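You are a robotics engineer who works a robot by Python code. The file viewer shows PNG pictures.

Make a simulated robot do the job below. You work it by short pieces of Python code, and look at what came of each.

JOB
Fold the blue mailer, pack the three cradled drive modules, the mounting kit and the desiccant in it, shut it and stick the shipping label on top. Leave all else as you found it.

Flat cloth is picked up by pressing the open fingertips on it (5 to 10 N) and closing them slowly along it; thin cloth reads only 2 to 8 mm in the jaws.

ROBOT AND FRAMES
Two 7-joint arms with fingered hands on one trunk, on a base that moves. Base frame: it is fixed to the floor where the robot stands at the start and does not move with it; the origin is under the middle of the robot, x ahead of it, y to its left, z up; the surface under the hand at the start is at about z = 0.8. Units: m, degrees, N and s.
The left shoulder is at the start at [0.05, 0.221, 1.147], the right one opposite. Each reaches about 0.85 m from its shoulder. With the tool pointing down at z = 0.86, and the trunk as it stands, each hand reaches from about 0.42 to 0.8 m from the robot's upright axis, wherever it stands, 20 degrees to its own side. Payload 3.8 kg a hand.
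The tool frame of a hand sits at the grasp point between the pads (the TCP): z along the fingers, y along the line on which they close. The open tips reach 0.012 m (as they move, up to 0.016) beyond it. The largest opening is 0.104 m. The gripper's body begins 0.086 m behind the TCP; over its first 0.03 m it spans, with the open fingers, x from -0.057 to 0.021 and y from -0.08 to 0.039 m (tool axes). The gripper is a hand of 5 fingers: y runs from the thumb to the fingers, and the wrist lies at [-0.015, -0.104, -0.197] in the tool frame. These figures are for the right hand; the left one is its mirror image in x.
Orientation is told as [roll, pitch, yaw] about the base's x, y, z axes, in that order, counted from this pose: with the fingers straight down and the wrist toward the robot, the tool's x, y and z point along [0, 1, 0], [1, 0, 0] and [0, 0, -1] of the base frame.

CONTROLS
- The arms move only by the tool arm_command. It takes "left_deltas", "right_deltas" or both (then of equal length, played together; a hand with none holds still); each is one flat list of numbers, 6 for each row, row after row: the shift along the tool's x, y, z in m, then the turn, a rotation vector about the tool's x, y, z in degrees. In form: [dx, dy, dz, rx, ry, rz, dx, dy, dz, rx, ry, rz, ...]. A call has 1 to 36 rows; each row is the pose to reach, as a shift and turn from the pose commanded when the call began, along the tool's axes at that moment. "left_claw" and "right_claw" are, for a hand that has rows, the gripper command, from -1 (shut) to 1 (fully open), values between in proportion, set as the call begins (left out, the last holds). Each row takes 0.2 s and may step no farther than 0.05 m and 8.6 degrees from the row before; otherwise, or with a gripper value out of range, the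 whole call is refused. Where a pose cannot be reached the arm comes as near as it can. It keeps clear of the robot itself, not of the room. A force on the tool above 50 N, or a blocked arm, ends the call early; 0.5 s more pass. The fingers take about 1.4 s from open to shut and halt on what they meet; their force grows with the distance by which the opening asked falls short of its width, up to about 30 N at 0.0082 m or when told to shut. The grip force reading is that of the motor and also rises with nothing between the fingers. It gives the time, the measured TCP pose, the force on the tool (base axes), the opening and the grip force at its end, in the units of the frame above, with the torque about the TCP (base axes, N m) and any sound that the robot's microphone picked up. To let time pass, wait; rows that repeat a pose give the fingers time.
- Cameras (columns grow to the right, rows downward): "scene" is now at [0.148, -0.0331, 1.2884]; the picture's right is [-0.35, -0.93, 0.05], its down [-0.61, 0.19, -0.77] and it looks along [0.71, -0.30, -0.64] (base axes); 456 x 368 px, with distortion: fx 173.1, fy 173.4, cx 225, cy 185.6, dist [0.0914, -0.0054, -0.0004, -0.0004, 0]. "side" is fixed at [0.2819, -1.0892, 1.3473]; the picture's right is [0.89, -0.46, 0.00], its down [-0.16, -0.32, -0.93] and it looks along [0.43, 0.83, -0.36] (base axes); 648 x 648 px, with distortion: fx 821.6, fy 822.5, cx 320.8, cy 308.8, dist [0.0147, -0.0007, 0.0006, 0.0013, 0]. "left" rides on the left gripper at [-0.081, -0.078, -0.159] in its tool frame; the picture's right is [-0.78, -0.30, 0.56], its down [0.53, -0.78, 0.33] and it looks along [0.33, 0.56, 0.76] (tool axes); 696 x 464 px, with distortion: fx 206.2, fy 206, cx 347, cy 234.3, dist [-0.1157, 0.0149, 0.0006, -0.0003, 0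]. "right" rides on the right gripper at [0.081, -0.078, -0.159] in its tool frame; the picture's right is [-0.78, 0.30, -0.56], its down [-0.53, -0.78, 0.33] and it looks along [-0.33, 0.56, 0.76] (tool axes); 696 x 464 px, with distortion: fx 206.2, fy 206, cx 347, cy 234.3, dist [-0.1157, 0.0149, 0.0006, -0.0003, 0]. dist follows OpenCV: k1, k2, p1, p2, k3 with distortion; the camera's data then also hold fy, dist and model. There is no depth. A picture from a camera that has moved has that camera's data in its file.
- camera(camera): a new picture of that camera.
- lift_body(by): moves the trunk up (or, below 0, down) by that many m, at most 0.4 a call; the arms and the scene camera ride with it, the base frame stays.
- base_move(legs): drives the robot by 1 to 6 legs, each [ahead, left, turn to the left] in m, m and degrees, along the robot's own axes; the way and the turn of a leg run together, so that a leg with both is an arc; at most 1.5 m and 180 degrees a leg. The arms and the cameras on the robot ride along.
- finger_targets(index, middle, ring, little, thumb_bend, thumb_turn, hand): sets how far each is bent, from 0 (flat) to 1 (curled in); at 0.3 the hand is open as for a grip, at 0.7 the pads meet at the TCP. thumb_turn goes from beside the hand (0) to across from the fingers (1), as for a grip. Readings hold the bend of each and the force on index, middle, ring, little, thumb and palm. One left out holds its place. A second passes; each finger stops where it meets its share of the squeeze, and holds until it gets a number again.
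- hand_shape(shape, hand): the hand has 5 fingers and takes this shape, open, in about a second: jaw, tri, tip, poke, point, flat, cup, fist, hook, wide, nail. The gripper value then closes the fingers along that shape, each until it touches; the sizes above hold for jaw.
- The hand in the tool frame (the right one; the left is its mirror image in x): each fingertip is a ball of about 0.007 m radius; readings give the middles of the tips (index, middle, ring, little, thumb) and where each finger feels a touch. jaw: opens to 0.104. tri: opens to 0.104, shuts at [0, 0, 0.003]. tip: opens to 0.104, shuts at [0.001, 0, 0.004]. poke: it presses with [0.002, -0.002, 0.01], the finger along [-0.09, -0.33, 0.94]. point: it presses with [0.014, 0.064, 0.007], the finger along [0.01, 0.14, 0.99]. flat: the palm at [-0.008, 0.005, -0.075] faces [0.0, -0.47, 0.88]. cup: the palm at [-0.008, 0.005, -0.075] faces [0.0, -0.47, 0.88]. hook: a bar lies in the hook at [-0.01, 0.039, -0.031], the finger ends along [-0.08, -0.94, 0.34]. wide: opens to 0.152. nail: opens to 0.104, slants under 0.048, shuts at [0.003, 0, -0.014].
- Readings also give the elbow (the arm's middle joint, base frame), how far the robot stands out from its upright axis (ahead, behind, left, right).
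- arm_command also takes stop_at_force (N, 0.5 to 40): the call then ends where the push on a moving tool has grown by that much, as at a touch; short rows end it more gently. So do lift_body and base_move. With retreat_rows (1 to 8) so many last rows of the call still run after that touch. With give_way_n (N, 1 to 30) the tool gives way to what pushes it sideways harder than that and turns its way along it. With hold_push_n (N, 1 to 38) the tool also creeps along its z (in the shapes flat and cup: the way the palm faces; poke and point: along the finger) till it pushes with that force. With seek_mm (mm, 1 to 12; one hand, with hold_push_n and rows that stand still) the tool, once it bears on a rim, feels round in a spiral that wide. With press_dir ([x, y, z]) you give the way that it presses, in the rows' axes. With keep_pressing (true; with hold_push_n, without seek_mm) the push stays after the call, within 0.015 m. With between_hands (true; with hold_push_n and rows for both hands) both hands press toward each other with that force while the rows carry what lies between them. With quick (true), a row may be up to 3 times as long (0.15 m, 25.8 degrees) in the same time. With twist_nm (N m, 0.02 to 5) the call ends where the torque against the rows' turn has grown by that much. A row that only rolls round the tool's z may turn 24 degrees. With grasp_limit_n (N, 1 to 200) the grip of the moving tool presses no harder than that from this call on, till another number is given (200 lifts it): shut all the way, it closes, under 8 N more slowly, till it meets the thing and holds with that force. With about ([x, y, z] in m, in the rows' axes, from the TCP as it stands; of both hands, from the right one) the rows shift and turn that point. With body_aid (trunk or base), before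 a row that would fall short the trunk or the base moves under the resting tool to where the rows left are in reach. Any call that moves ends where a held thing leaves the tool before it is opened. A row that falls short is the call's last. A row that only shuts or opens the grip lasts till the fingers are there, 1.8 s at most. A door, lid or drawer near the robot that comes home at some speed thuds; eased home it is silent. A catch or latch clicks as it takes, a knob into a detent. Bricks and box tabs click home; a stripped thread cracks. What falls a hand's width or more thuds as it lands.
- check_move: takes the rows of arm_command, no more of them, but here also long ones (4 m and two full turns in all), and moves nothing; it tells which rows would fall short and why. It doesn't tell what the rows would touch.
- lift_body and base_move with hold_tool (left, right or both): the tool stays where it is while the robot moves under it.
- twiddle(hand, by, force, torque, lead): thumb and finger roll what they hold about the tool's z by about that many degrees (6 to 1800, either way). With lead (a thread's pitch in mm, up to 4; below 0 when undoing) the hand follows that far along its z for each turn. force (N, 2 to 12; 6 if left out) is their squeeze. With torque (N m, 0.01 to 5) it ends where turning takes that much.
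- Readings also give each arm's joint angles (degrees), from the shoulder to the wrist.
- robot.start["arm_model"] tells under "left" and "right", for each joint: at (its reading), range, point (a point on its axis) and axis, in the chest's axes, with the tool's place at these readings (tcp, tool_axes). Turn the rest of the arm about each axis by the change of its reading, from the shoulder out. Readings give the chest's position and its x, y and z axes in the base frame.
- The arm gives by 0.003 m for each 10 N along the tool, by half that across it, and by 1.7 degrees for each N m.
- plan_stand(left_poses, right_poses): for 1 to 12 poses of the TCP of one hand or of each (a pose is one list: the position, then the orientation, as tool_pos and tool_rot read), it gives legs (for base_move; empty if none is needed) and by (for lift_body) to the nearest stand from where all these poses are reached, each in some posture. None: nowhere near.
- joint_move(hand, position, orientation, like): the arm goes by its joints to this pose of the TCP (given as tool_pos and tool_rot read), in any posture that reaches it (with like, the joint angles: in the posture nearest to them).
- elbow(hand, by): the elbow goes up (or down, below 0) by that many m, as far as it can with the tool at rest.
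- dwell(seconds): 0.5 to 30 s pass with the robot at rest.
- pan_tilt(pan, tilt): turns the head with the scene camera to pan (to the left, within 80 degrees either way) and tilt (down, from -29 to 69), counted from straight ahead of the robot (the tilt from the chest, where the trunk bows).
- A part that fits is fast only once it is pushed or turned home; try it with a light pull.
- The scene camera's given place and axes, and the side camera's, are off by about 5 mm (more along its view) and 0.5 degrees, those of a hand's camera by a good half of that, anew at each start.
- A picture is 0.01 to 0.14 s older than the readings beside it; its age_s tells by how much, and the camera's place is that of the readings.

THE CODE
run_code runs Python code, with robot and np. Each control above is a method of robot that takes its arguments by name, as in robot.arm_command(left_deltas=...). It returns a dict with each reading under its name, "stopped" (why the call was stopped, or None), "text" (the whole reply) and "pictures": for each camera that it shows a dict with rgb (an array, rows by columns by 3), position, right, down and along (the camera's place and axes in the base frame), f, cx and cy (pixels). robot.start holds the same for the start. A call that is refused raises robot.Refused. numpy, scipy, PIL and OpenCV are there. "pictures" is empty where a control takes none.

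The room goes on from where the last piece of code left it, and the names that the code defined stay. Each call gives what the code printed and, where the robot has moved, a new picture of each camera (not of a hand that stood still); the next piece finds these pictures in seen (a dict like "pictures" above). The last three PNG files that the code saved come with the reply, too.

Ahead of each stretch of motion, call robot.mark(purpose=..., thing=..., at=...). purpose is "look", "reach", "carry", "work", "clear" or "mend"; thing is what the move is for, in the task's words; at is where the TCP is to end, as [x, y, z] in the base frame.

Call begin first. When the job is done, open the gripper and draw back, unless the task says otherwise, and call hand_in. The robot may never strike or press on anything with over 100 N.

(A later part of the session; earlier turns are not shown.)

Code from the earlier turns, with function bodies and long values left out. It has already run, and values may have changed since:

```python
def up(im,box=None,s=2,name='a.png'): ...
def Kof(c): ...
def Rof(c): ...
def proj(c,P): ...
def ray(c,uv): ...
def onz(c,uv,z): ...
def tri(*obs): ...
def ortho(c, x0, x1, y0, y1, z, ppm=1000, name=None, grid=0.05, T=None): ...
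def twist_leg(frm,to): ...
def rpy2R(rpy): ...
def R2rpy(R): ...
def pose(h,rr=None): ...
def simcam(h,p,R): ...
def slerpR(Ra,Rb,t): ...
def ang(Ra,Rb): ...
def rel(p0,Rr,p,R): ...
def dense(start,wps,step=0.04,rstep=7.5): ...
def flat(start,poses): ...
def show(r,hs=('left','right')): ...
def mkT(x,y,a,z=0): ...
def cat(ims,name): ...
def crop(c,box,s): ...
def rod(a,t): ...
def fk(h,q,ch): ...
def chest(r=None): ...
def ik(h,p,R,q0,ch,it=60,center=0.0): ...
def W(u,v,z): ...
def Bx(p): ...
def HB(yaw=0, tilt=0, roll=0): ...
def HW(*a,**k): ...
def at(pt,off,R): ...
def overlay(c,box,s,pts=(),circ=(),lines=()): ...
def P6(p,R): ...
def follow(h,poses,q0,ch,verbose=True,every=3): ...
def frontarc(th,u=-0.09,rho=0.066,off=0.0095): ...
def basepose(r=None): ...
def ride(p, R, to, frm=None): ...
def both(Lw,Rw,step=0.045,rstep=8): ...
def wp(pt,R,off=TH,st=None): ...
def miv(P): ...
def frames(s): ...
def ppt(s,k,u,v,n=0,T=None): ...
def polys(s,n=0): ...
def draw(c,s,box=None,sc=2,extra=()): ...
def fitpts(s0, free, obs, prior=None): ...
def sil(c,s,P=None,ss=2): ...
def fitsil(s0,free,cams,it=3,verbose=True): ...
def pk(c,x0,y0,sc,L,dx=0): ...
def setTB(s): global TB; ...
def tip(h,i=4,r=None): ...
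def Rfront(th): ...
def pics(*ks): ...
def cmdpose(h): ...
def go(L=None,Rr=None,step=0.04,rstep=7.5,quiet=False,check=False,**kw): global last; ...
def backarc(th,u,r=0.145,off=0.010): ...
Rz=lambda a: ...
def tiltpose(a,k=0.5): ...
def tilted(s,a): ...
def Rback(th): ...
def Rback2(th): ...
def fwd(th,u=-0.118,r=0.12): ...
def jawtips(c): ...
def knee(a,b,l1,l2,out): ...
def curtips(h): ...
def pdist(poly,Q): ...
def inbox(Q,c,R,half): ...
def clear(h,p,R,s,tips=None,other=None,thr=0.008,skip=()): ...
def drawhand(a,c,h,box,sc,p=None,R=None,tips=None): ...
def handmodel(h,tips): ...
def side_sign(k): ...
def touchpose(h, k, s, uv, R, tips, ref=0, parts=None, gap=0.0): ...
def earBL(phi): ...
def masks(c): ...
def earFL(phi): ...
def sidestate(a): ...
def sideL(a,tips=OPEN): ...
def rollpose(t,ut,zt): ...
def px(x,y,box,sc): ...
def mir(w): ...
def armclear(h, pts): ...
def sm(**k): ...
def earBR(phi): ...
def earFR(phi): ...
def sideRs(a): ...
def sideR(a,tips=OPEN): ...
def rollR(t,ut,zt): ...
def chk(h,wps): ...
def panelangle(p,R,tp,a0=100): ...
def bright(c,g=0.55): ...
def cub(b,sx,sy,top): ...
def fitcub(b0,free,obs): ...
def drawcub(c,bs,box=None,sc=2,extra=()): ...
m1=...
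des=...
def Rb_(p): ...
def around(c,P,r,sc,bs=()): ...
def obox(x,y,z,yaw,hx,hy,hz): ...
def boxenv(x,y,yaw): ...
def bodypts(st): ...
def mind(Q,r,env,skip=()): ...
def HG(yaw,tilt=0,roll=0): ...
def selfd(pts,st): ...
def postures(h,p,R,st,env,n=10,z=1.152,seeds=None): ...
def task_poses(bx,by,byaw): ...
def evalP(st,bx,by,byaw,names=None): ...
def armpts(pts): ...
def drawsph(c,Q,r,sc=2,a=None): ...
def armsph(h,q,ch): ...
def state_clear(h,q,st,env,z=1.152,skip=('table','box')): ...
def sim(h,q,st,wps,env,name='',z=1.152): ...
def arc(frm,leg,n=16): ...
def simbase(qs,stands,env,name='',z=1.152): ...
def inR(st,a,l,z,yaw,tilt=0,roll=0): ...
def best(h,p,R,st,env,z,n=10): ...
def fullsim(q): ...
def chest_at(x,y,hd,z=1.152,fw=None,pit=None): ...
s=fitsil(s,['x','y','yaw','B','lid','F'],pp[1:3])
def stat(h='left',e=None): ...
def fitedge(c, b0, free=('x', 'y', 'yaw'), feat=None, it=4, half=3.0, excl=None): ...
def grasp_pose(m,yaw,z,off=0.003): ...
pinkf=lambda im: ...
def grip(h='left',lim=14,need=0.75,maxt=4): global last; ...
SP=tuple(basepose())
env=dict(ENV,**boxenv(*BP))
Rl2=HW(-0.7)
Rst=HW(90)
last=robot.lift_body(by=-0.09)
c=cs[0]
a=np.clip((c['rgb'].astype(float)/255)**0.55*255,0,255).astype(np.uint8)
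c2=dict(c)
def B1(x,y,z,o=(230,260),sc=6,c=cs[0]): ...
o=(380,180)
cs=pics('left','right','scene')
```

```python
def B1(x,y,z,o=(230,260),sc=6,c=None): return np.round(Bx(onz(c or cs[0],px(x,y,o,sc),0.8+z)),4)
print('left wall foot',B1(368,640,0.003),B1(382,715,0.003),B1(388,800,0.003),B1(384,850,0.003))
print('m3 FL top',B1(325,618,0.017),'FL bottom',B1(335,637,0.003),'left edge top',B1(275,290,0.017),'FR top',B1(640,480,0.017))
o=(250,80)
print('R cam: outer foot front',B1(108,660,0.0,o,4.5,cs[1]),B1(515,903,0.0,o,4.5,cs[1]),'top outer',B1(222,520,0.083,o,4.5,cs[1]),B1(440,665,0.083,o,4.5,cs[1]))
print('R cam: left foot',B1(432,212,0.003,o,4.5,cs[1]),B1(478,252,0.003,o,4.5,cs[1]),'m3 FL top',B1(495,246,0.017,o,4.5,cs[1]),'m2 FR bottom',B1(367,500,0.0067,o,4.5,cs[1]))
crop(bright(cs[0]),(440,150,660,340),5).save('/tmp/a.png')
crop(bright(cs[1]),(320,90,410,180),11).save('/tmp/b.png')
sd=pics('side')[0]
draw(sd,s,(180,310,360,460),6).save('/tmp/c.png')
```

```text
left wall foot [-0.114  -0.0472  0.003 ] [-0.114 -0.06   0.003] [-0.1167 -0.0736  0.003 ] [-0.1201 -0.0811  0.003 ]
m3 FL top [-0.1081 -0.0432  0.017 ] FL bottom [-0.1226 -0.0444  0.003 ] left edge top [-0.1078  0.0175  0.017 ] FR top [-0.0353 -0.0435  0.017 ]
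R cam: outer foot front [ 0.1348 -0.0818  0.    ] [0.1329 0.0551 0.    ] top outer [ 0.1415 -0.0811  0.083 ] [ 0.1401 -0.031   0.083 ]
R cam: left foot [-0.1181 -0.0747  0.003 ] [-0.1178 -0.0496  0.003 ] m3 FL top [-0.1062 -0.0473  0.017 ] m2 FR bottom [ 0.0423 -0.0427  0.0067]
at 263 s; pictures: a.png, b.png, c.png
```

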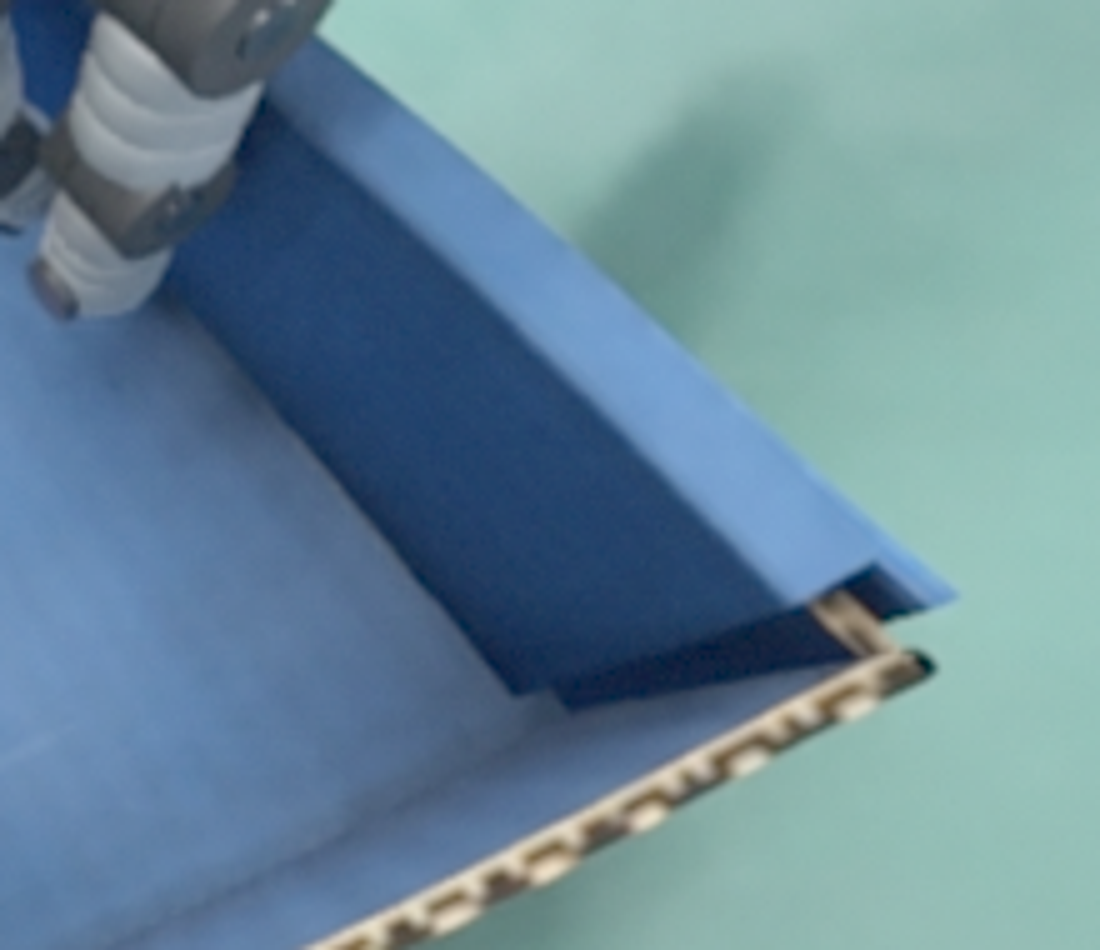

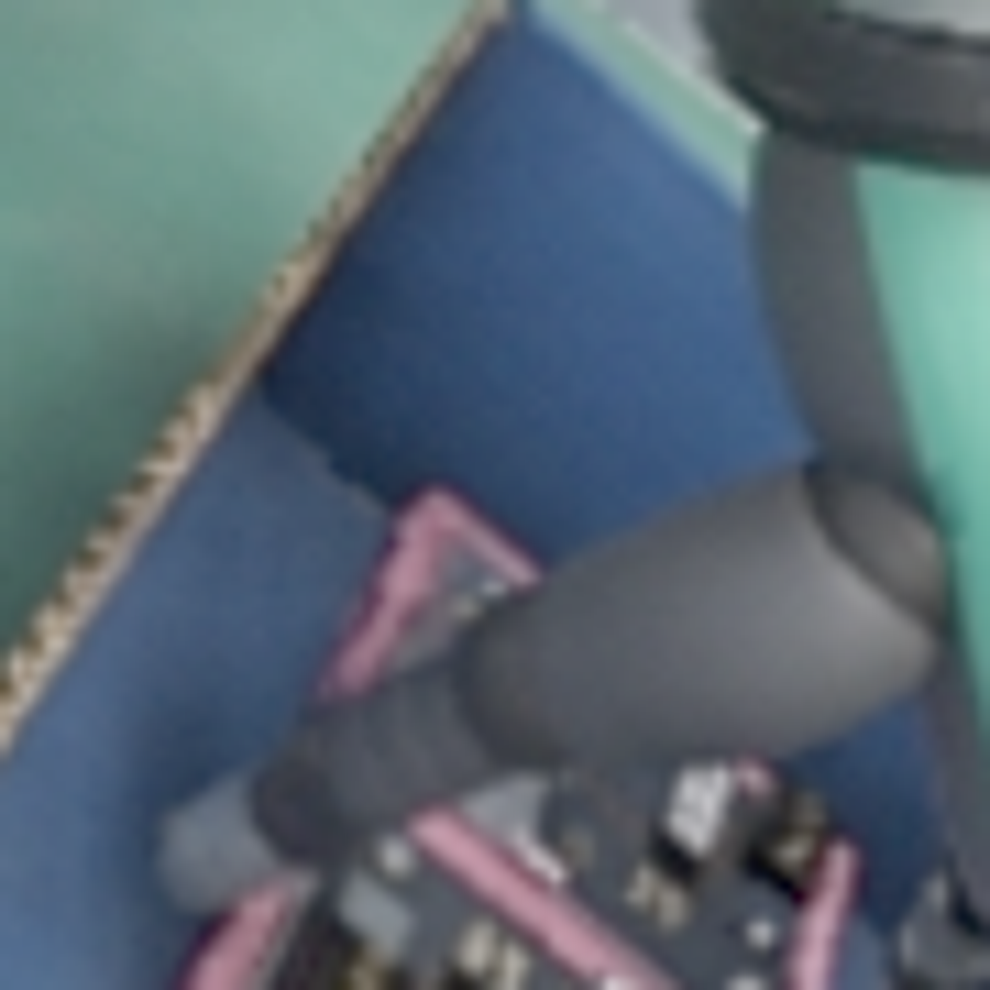

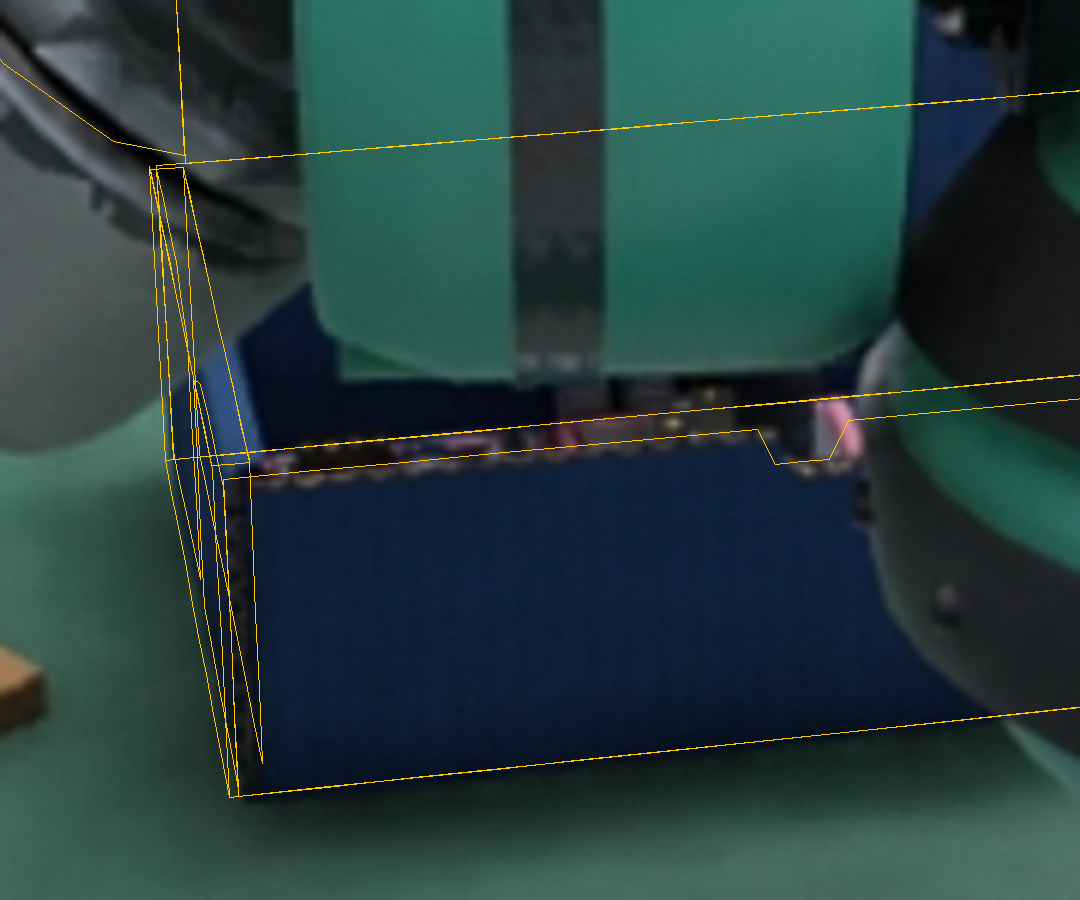

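```python
o=(440,150)
print('right foot',B1(512,695,0.003,o,5),B1(330,470,0.003,o,5),B1(180,300,0.003,o,5))
print('right top inner',B1(785,605,0.083,o,5),B1(275,100,0.083,o,5),'outer',B1(958,597,0.083,o,5),B1(318,35,0.083,o,5))
print('front top outer',B1(935,668,0.083,o,5),B1(400,948,0.083,o,5),B1(230,958,0.083))
crop(bright(cs[0]),(320,200,430,330),8).save('/tmp/a.png')
```

```text
right foot [ 0.123  -0.0744  0.003 ] [ 0.1228 -0.0362  0.003 ] [ 0.1223 -0.0003  0.003 ]
right top inner [ 0.1225 -0.0777  0.083 ] [ 0.1225 -0.0221  0.083 ] outer [ 0.1304 -0.0818  0.083 ] [ 0.1298 -0.019   0.083 ]
front top outer [ 0.1263 -0.0848  0.083 ] [ 0.0877 -0.0856  0.083 ] [-0.0547 -0.0838  0.083 ]
at 263 s; pictures: a.png
```

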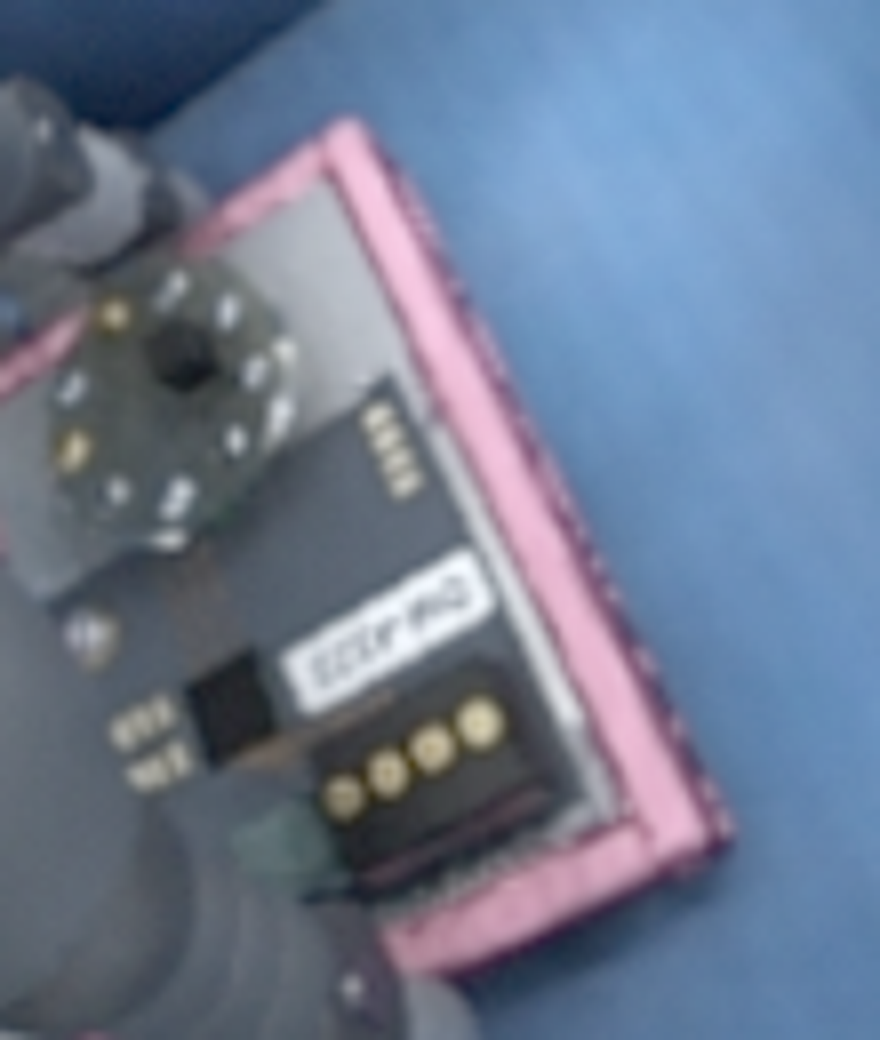

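```python
o=(320,200)
print('m2 right top',B1(357,118,0.0207,o,8),B1(712,835,0.0207,o,8),'bottom',B1(738,830,0.0067,o,8),B1(400,165,0.0067,o,8))
print('back wall foot',B1(330,3,0.003,o,8),B1(150,128,0.003,o,8))
```

```text
m2 right top [0.0394 0.05   0.0207] [ 0.0396 -0.044   0.0207] bottom [ 0.0385 -0.0421  0.0067] [0.038  0.0504 0.0067]
back wall foot [0.0387 0.0838 0.003 ] [0.0052 0.0855 0.003 ]
at 263 s; pictures: none, as the robot has not moved
```

```python
robot.mark(purpose="carry",thing="drive module 2",at=[float(v) for v in W(0.0,0.004,0.0155)])
go(L=[(W(0.0,0.004,0.0145),Rl2)],step=0.0025,stop_at_force=3)
print(np.round(Bx(pose('left')[0]),4),np.round(Bx(cmdpose('left')[0]),4))
```

```text
t 264.5 stopped: stopped in row 3 (left hand): the force on the tool changed by as much as was asked; the commanded pose now lies on the row's line, as far along as the tool got  []
  left [0.7393, -0.1415, 0.8198] [-0.1, 0.3, 74.1] F [0.7, -0.4, -0.4] open 0.0952 ff [5.1, 4.1, 2.8, 0.0, 12.2, 0.1] q [25.9, 45.3, -38.6, 129.6, 16.6, -87.5, 58.1]
[0.0015 0.0045 0.0198] [0.0015 0.0045 0.0198]
at 265 s; pictures: scene, side
```

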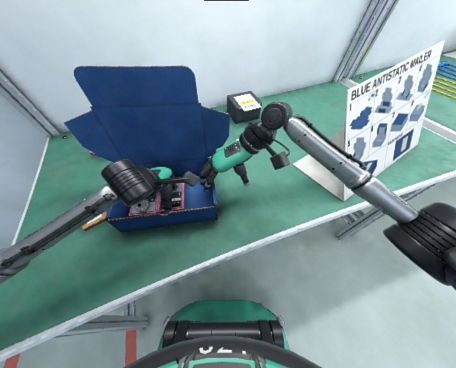

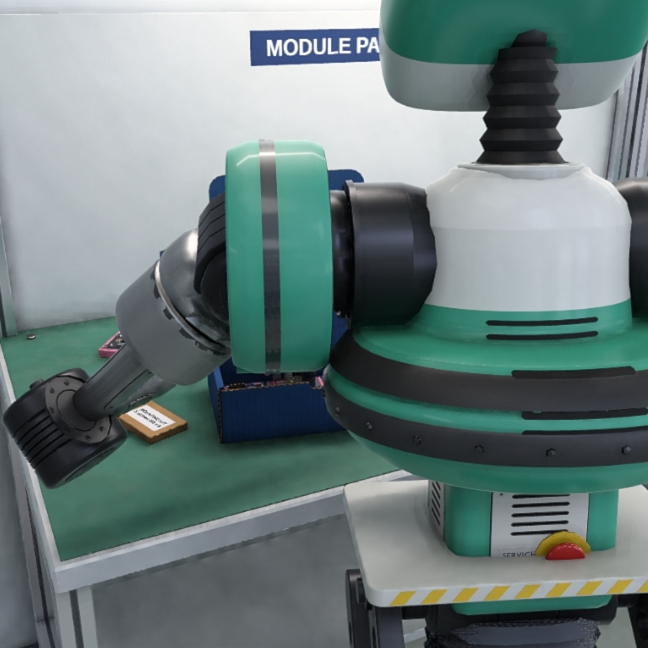

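```python
p0=W(0.0010,0.0045,0.0180)
robot.mark(purpose="clear",thing="drive module 2",at=[float(v) for v in W(0.001,0.004,0.125)])
go(L=[(p0,Rl2)])
go(L=[(p0,Rl2)]*4,left_claw=0.40)
print(last['left_opening'],last['left_finger forces'])
```

```text
t 265.2 stopped: None  []
  left [0.7394, -0.1414, 0.8193] [-0.2, 0.0, 74.0] F [0.0, 0.0, 3.0] open 0.0952 ff [5.3, 4.0, 2.8, 0.0, 12.8, 0.1] q [25.6, 45.4, -38.7, 129.6, 16.2, -87.1, 58.2]
t 266.9 stopped: None  []
  left [0.738, -0.1407, 0.8161] [0.1, -0.2, 74.3] F [0.3, -0.3, -1.3] open 0.0997 ff [0.3, 0.1, 0.0, 0.1, 0.0, 0.0] q [25.5, 45.2, -39.0, 129.5, 15.3, -87.3, 58.5]
0.0997 [0.3, 0.1, 0.0, 0.1, 0.0, 0.0]
at 267 s; pictures: scene, left, side
```

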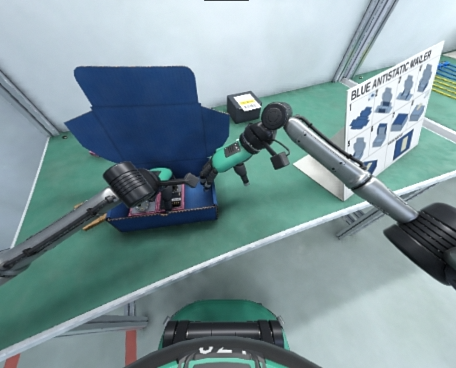

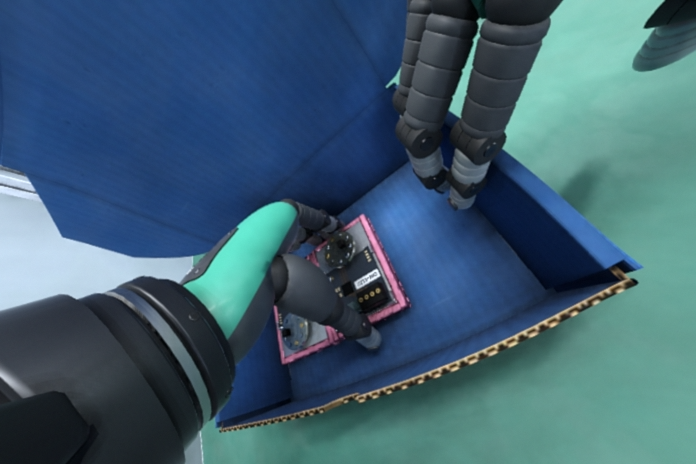

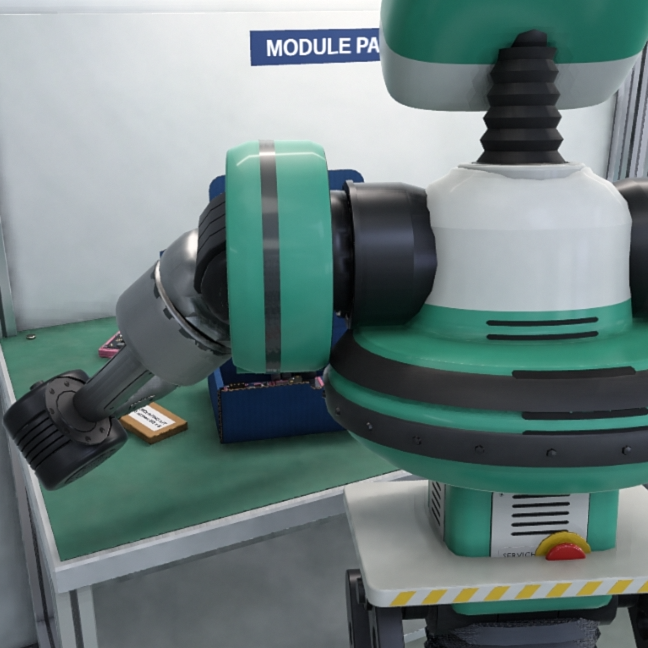

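```python
s['x'],s['y']=W(0.0025,0.0005,0)[:2];setTB(s)
ql=np.array(last['left_joint angles'],float);qr=np.array(last['right_joint angles'],float)
pm,Rm=grasp_pose(m1,51.2,0.8127,0.003)
print(np.round(Bx(pm),3),np.round(Bx([des['x'],des['y'],0.8]),3))
wl=[(W(-0.002,0.004,0.045),Rl2,0.015),(W(-0.002,0.0,0.135),Rl2),(W(-0.20,-0.03,0.16),HG(66)),(W(-0.27,0.08,0.16),HG(56)),(W(-0.262,0.20,0.15),Rm),(pm+[0,0,0.075],Rm)]
q1=sim('left',ql,SP,wl,env,'to m1')
q2=sim('left',q1,SP,[(pm,Rm)],env,'down')
Rd=HG(98.8);pd_=np.array([des['x'],des['y'],0.815])+Rd[:,0]*0.003
wr=[(W(0.162,-0.008,0.085),Rst,0.015),(W(0.17,-0.01,0.135),Rst),(W(0.30,0.0,0.16),HG(130)),(W(0.315,0.12,0.16),HG(105)),(pd_+[0.01,-0.03,0.135],Rd),(pd_+[0,0,0.07],Rd)]
q3=sim('right',qr,SP,wr,env,'to des')
q4=sim('right',q3,SP,[(pd_,Rd)],env,'down')
go(L=wl,Rr=wr,step=0.048,rstep=8.4,check=True)
print(chk('left',wl+[(pm,Rm)]));print(chk('right',wr+[(pd_,Rd)]))
```

```text
[-0.236  0.261  0.013] [0.276 0.247 0.   ]
to m1 [64, 40, -25, 52, 60, -68, -26] elb [ 0.44 -0.22  1.04] err 0.0 dq 9 jm 2 (0.06, 'box', 'wr') (0.008, 'lid', 'middleP')
down [60, 37, -25, 44, 61, -60, -32] elb [ 0.46 -0.23  1.02] err 0.0 dq 2 jm 42 (0.052, 'lid', 'fore') (0.021, 'lid', 'cam')
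to des [75, 11, -46, 46, 52, -62, -10] elb [ 1.08 -0.41  1.05] err 0.0 dq 6 jm 27 (0.047, 'lid', 'wr') (0.024, 'disp', 'ring')
down [72, 8, -47, 37, 53, -54, -15] elb [ 1.06 -0.41  1.03] err 0.0 dq 3 jm 31 (0.059, 'card', 'fore') (0.022, 'disp', 'ring')
CHECK 17 rows: every row is in reach
left fingertips at the last pose, as now bent (base frame): [[0.622, 0.211, 0.887], [0.609, 0.222, 0.885], [0.597, 0.233, 0.889], [0.583, 0.24, 0.909], [0.542, 0.121, 0.887]]
right fingertips at the last pose, as now bent (base frame): [[1.053, 0.077, 0.881], [1.07, 0.079, 0.88], [1.087, 0.083, 0.884], [1.102, 0.082, 0.903], [1.077, -0.039, 0.882]]
every row is in reach
left fingertips at the last pose, as now bent (base frame): [[0.622, 0.211, 0.811], [0.609, 0.222, 0.81], [0.597, 0.233, 0.814], [0.583, 0.24, 0.834], [0.542, 0.121, 0.812]]
every row is in reach
right fingertips at the last pose, as now bent (base frame): [[1.053, 0.076, 0.811], [1.07, 0.079, 0.81], [1.087, 0.083, 0.814], [1.102, 0.082, 0.833], [1.077, -0.039, 0.812]]
at 269 s; pictures: scene, left, side
```

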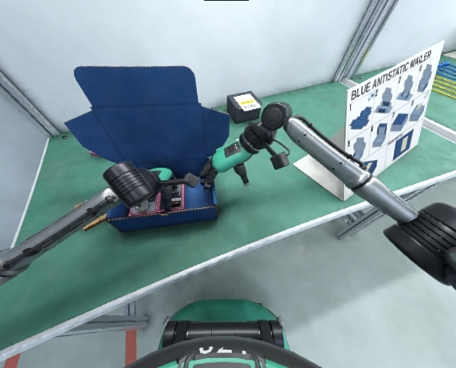

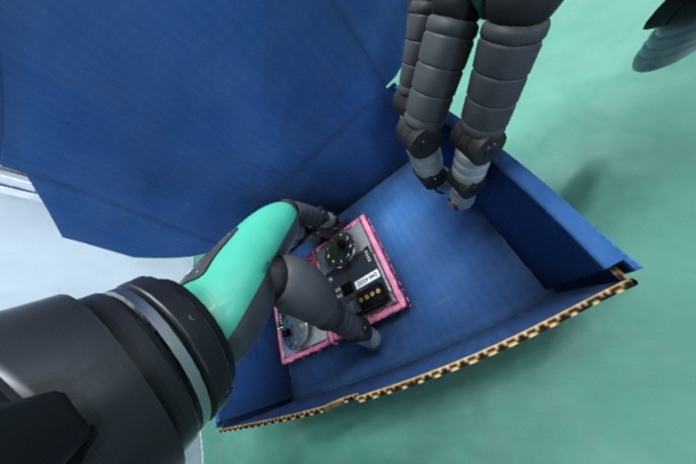

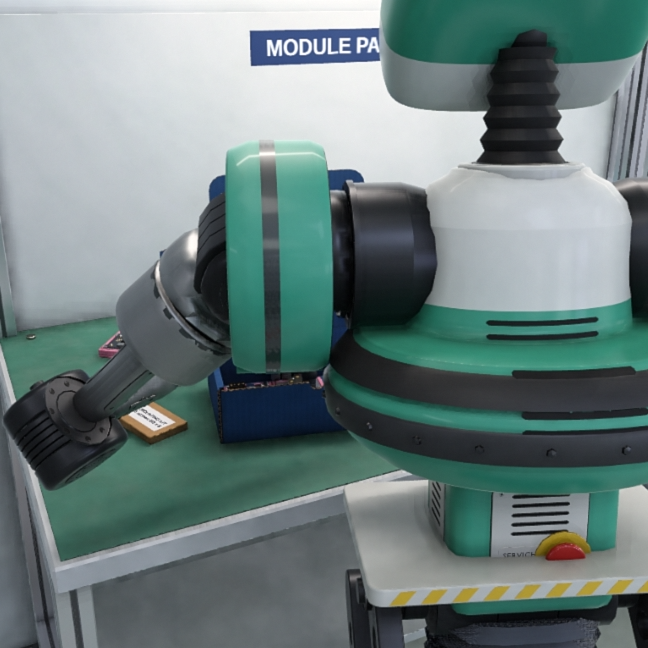

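```python
robot.mark(purpose="clear",thing="drive module 2",at=[float(v) for v in wl[1][0]])
go(L=[(W(-0.001,0.005,0.04),Rl2,0.012),(W(-0.002,0.0,0.125),Rl2,0.045)],Rr=[(W(0.160,-0.008,0.075),Rst,0.01),(W(0.165,-0.01,0.135),Rst,0.03)])
cin=pics('left','right')
robot.mark(purpose="reach",thing="drive module 1 and desiccant",at=[float(v) for v in wl[-1][0]])
go(L=wl[2:],Rr=wr[2:],step=0.048,rstep=8.4,left_claw=0.55,right_claw=0.35)
stat('left');stat('right')
cs=pics('left','right','scene')
draw(bright(cin[0]),s,(200,130,560,440),3).save('/tmp/a.png')
drawcub(cs[0],[m1],(240,160,480,360),4).save('/tmp/b.png')
drawcub(cs[1],[des],(220,160,460,360),4).save('/tmp/c.png')
```

```text
t 270.5 stopped: None  []
  left [0.7367, -0.1464, 0.9256] [0.2, -0.3, 74.0] F [0.8, 1.0, -0.6] open 0.1052 ff [0.0, 0.0, 0.1, 0.0, 0.1, 0.0] q [36.9, 41.8, -31.8, 136.5, 26.9, -105.2, 54.8]
  right [0.8965, -0.1988, 0.9341] [0.1, 0.1, 164.9] F [0.5, -0.5, 0.4] open 0.0964 ff [0.0, 0.1, 0.0, 0.0, 0.0, 0.0] q [61.1, 26.5, -46.0, 100.5, 83.2, -88.8, -38.4]
t 274.2 stopped: None  []
  left [0.5807, 0.1696, 0.8849] [-0.2, 0.3, 51.1] F [-0.1, 0.3, 0.1] open 0.1171 ff [0.0, 0.1, 0.0, 0.0, 0.0, 0.0] q [64.0, 40.5, -25.1, 52.1, 59.9, -68.6, -26.2]
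  right [1.0679, 0.0193, 0.8845] [0.1, -0.1, 98.7] F [-0.2, 0.4, -0.6] open 0.0721 ff [0.0, 0.1, 0.1, 0.0, 0.0, 0.1] q [74.7, 11.0, -45.0, 47.6, 51.1, -63.3, -9.2]
  elbow [0.4454, -0.2195, 1.0377] arm 0.059 lid fore hand 0.025 lid cam chest z 1.1493
  elbow [1.0803, -0.4088, 1.0446] arm 0.057 card fore hand 0.031 lid cam chest z 1.1493
at 274 s; pictures: scene, right, left, side, a.png, b.png, c.png
```

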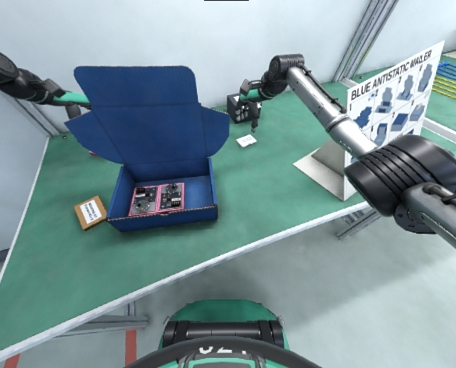

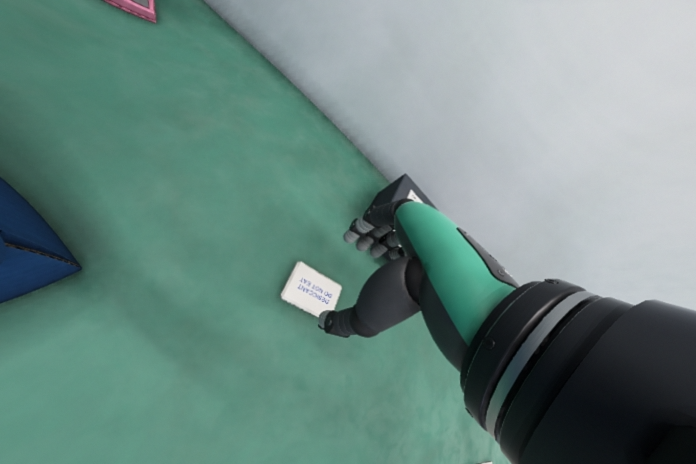

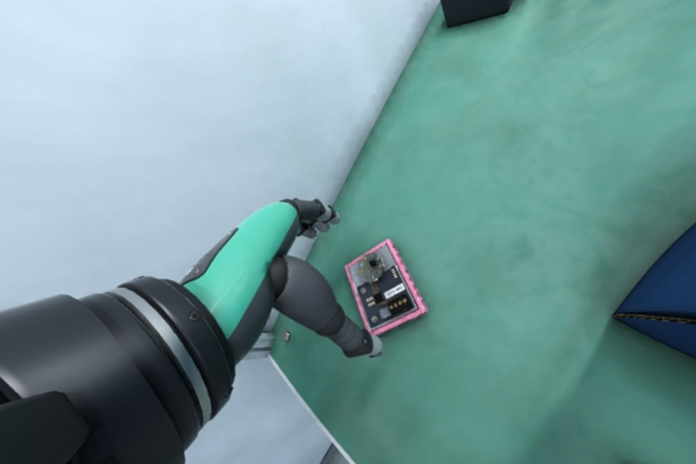

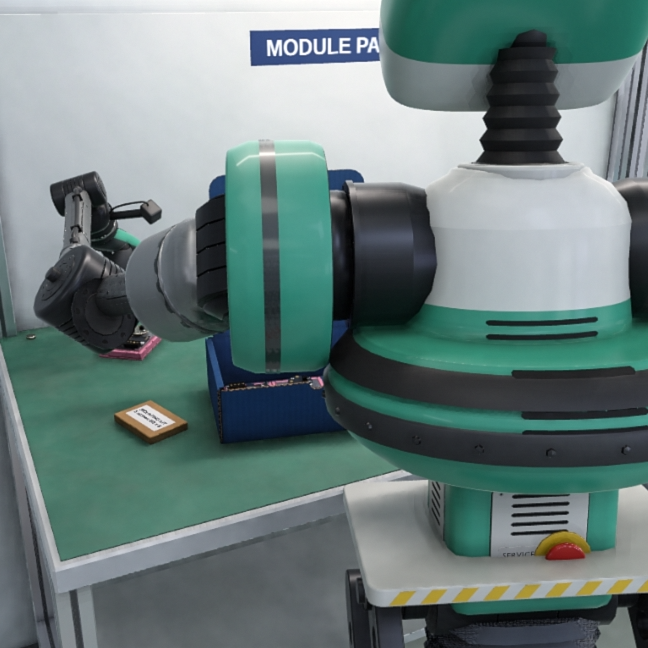

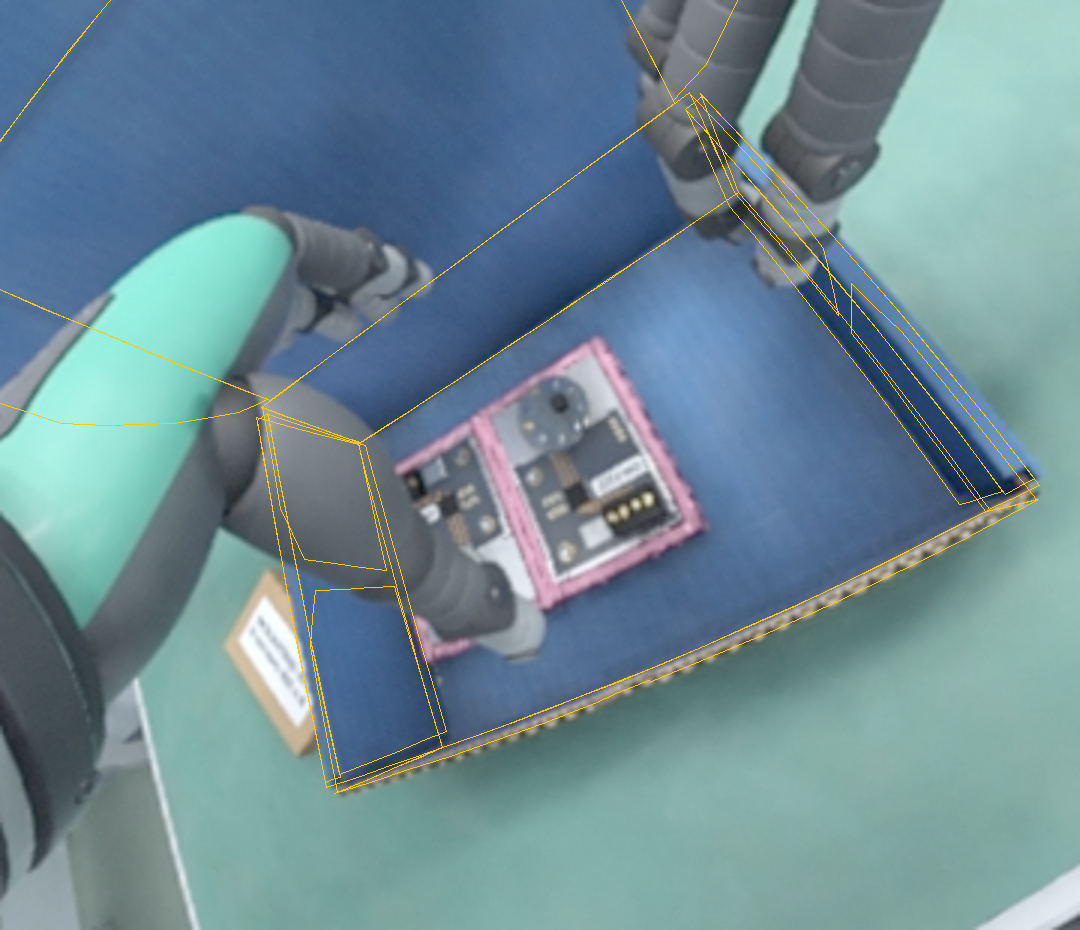

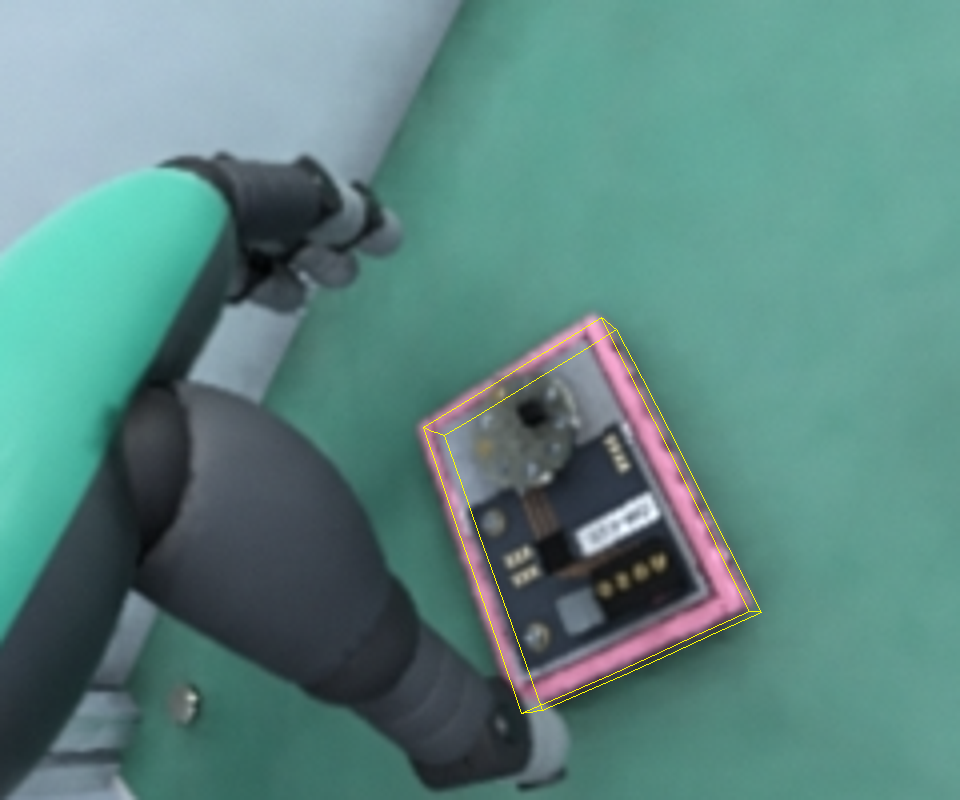

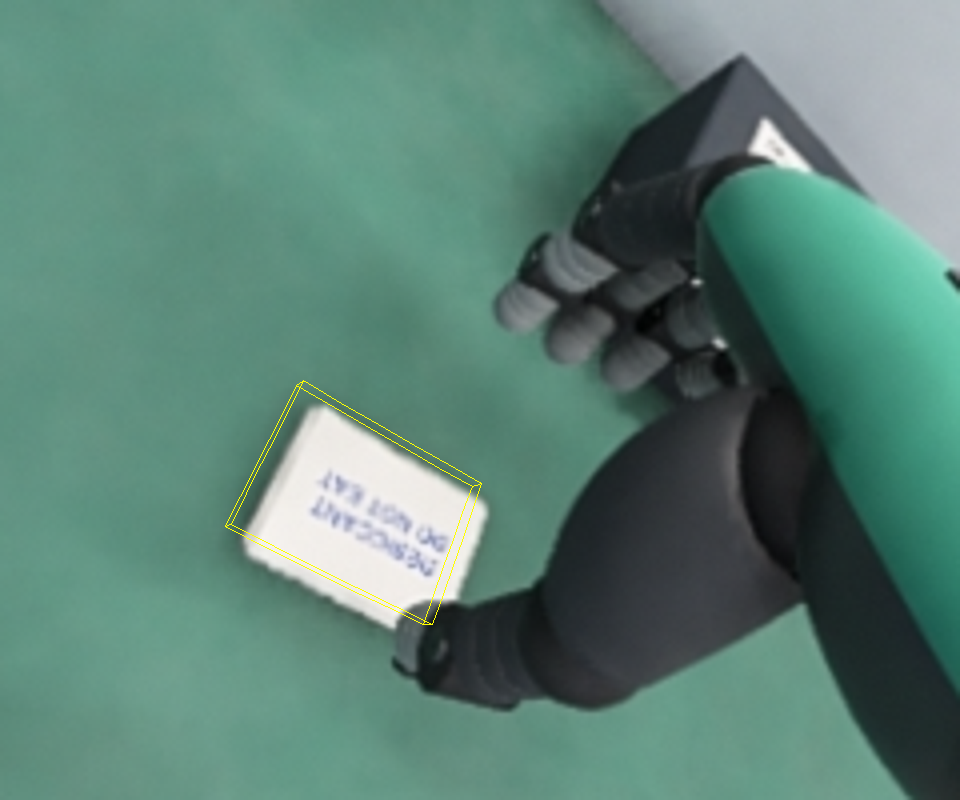

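```python
m1=fitedge(cs[0],dict(m1,L=0.0975,W=0.0735,H=0.014),excl=lambda e:e[1]>327 and e[0]<385)
o=(220,160)
for z in (0.8,0.8065):
    P=[onz(cs[1],px(x,y,o,4),z) for x,y in [(313,402),(243,548),(490,505),(400,630),(462,598)]]
    print(z,np.round(P,4).tolist())
d0=dict(des,x=des['x']+0.009,y=des['y']-0.003)
des2=fitedge(cs[1],d0,free=('x','y','yaw','L','W'),feat=lambda im:im[...,0],excl=lambda e:e[1]>308 and e[0]>316)
sc_=cs[2]
drawcub(cs[0],[m1],(240,160,480,360),4).save('/tmp/a.png')
drawcub(cs[1],[des2],(260,240,360,340),9).save('/tmp/b.png')
drawcub(sc_,[des2],(220,120,275,160),14).save('/tmp/c.png')
print(last['right_fingertips'],last['left_fingertips'])
```

```text
{'x': 0.5774, 'y': 0.1731, 'yaw': 51.5147, 'L': 0.0975, 'W': 0.0735, 'H': 0.014} n 85 rms 0.15
0.8 [[1.0388, 0.0387, 0.8], [1.0469, -0.0111, 0.8], [1.1105, 0.0493, 0.8], [1.1027, -0.0039, 0.8], [1.1169, 0.0164, 0.8]]
0.8065 [[1.0377, 0.0359, 0.8065], [1.0457, -0.0126, 0.8065], [1.1076, 0.0461, 0.8065], [1.1, -0.0056, 0.8065], [1.1138, 0.0141, 0.8065]]
{'x': 1.0768, 'y': 0.0168, 'yaw': 7.7227, 'L': 0.0692, 'W': 0.0493, 'H': 0.0064} n 51 rms 0.14
[[0.0062, 0.0422, 0.0045], [-0.0116, 0.0422, 0.0042], [-0.028, 0.0433, -0.0002], [-0.0436, 0.0447, -0.0126], [-0.0001, -0.0429, 0.0025]] [[-0.0062, 0.0651, -0.0008], [0.0111, 0.0663, -0.0008], [0.0282, 0.0669, -0.0049], [0.0426, 0.0626, -0.0231], [0.0008, -0.0658, -0.0024]]
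at 274 s; pictures: a.png, b.png, c.png
```

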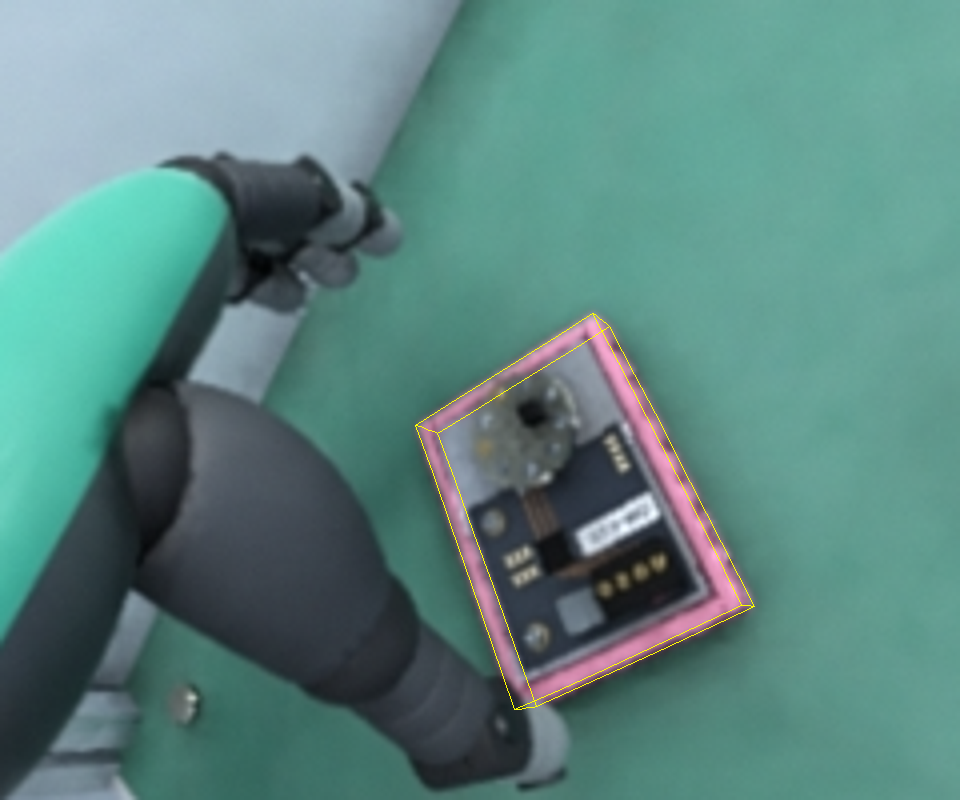

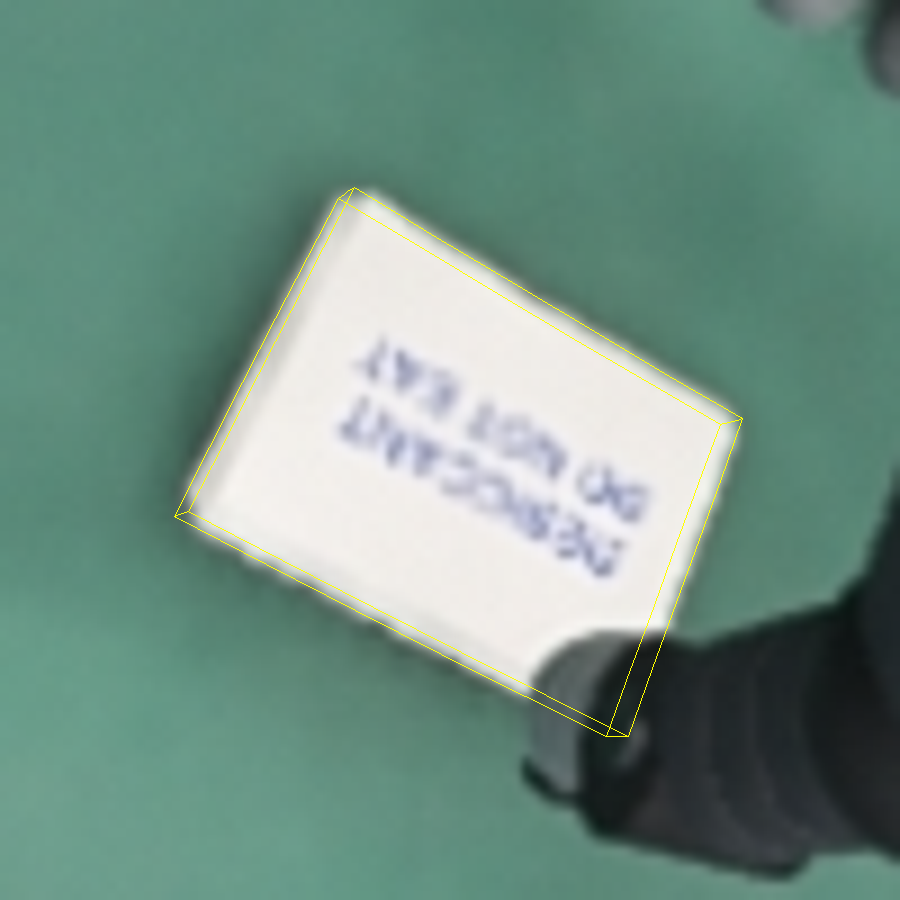

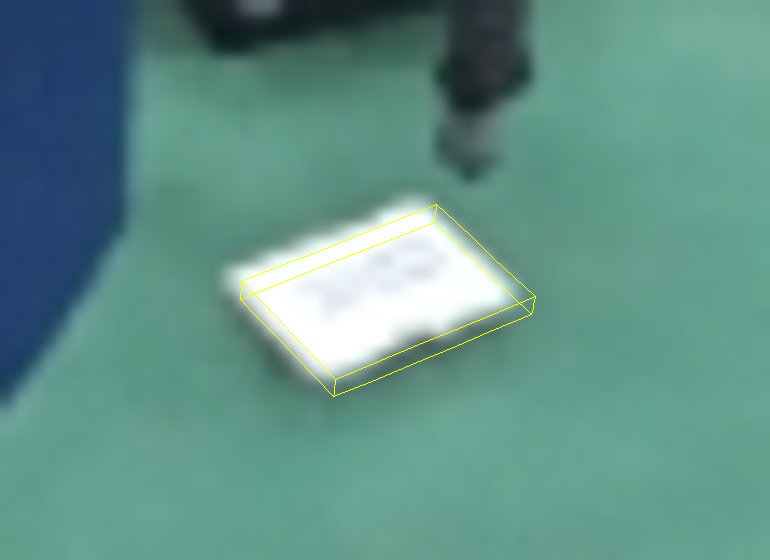

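```python
des=dict(des2,x=1.0758,y=0.0178)
pm,Rm=grasp_pose(m1,51.5,0.8132,0.003);pm=pm+Rm[:,1]*(-0.001)
Rd=HG(97.8,1.4);pd_=np.array([des['x'],des['y'],0.8105])+Rd[:,0]*0.003
robot.mark(purpose="reach",thing="drive module 1 and desiccant",at=[float(v) for v in pm])
go(L=[(pm+[0,0,0.025],Rm,0.028),(pm,Rm,0.013)],Rr=[(pd_+[0,0,0.028],Rd,0.028),(pd_+[0,0,0.005],Rd,0.013)])
robot.mark(purpose="reach",thing="desiccant",at=[float(v) for v in pd_])
go(Rr=[(pd_+[0,0,-0.003],Rd)],step=0.002,stop_at_force=2,grasp_limit_n=6)
stat('left');stat('right')
cs=pics('left','right')
drawcub(cs[0],[m1],(260,160,460,360),4).save('/tmp/a.png')
drawcub(cs[1],[des],(260,190,420,350),5).save('/tmp/b.png')
```

```text
t 276.0 stopped: None  []
  left [0.578, 0.1689, 0.8139] [0.2, -0.2, 51.8] F [0.6, -0.4, 0.6] open 0.1171 ff [0.1, 0.1, 0.0, 0.0, 0.0, 0.0] q [59.0, 37.9, -24.2, 46.9, 60.3, -60.2, -30.7]
  right [1.0721, 0.0175, 0.8159] [-0.1, -1.4, 97.9] F [0.6, 0.1, -0.1] open 0.0721 ff [0.1, 0.0, 0.0, 0.0, 0.0, 0.0] q [69.2, 10.0, -44.9, 43.4, 49.9, -54.3, -12.1]
t 277.3 stopped: stopped in row 4 (right hand): the force on the tool changed by as much as was asked; the commanded pose now lies on the row's line, as far along as the tool got  []
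  right [1.072, 0.018, 0.8123] [-0.1, -1.3, 97.9] F [-0.5, -0.1, 1.0] open 0.0721 ff [0.0, 0.1, 0.1, 0.1, 0.9, 0.0] q [69.2, 9.7, -44.8, 42.7, 50.0, -54.0, -12.5]
  elbow [0.4537, -0.2323, 1.0148] arm 0.053 lid fore hand 0.02 lid cam chest z 1.1493
  elbow [1.0701, -0.4192, 1.0191] arm 0.065 card fore hand 0.028 disp ringP chest z 1.1493
at 277 s; pictures: scene, right, left, side, a.png, b.png
```

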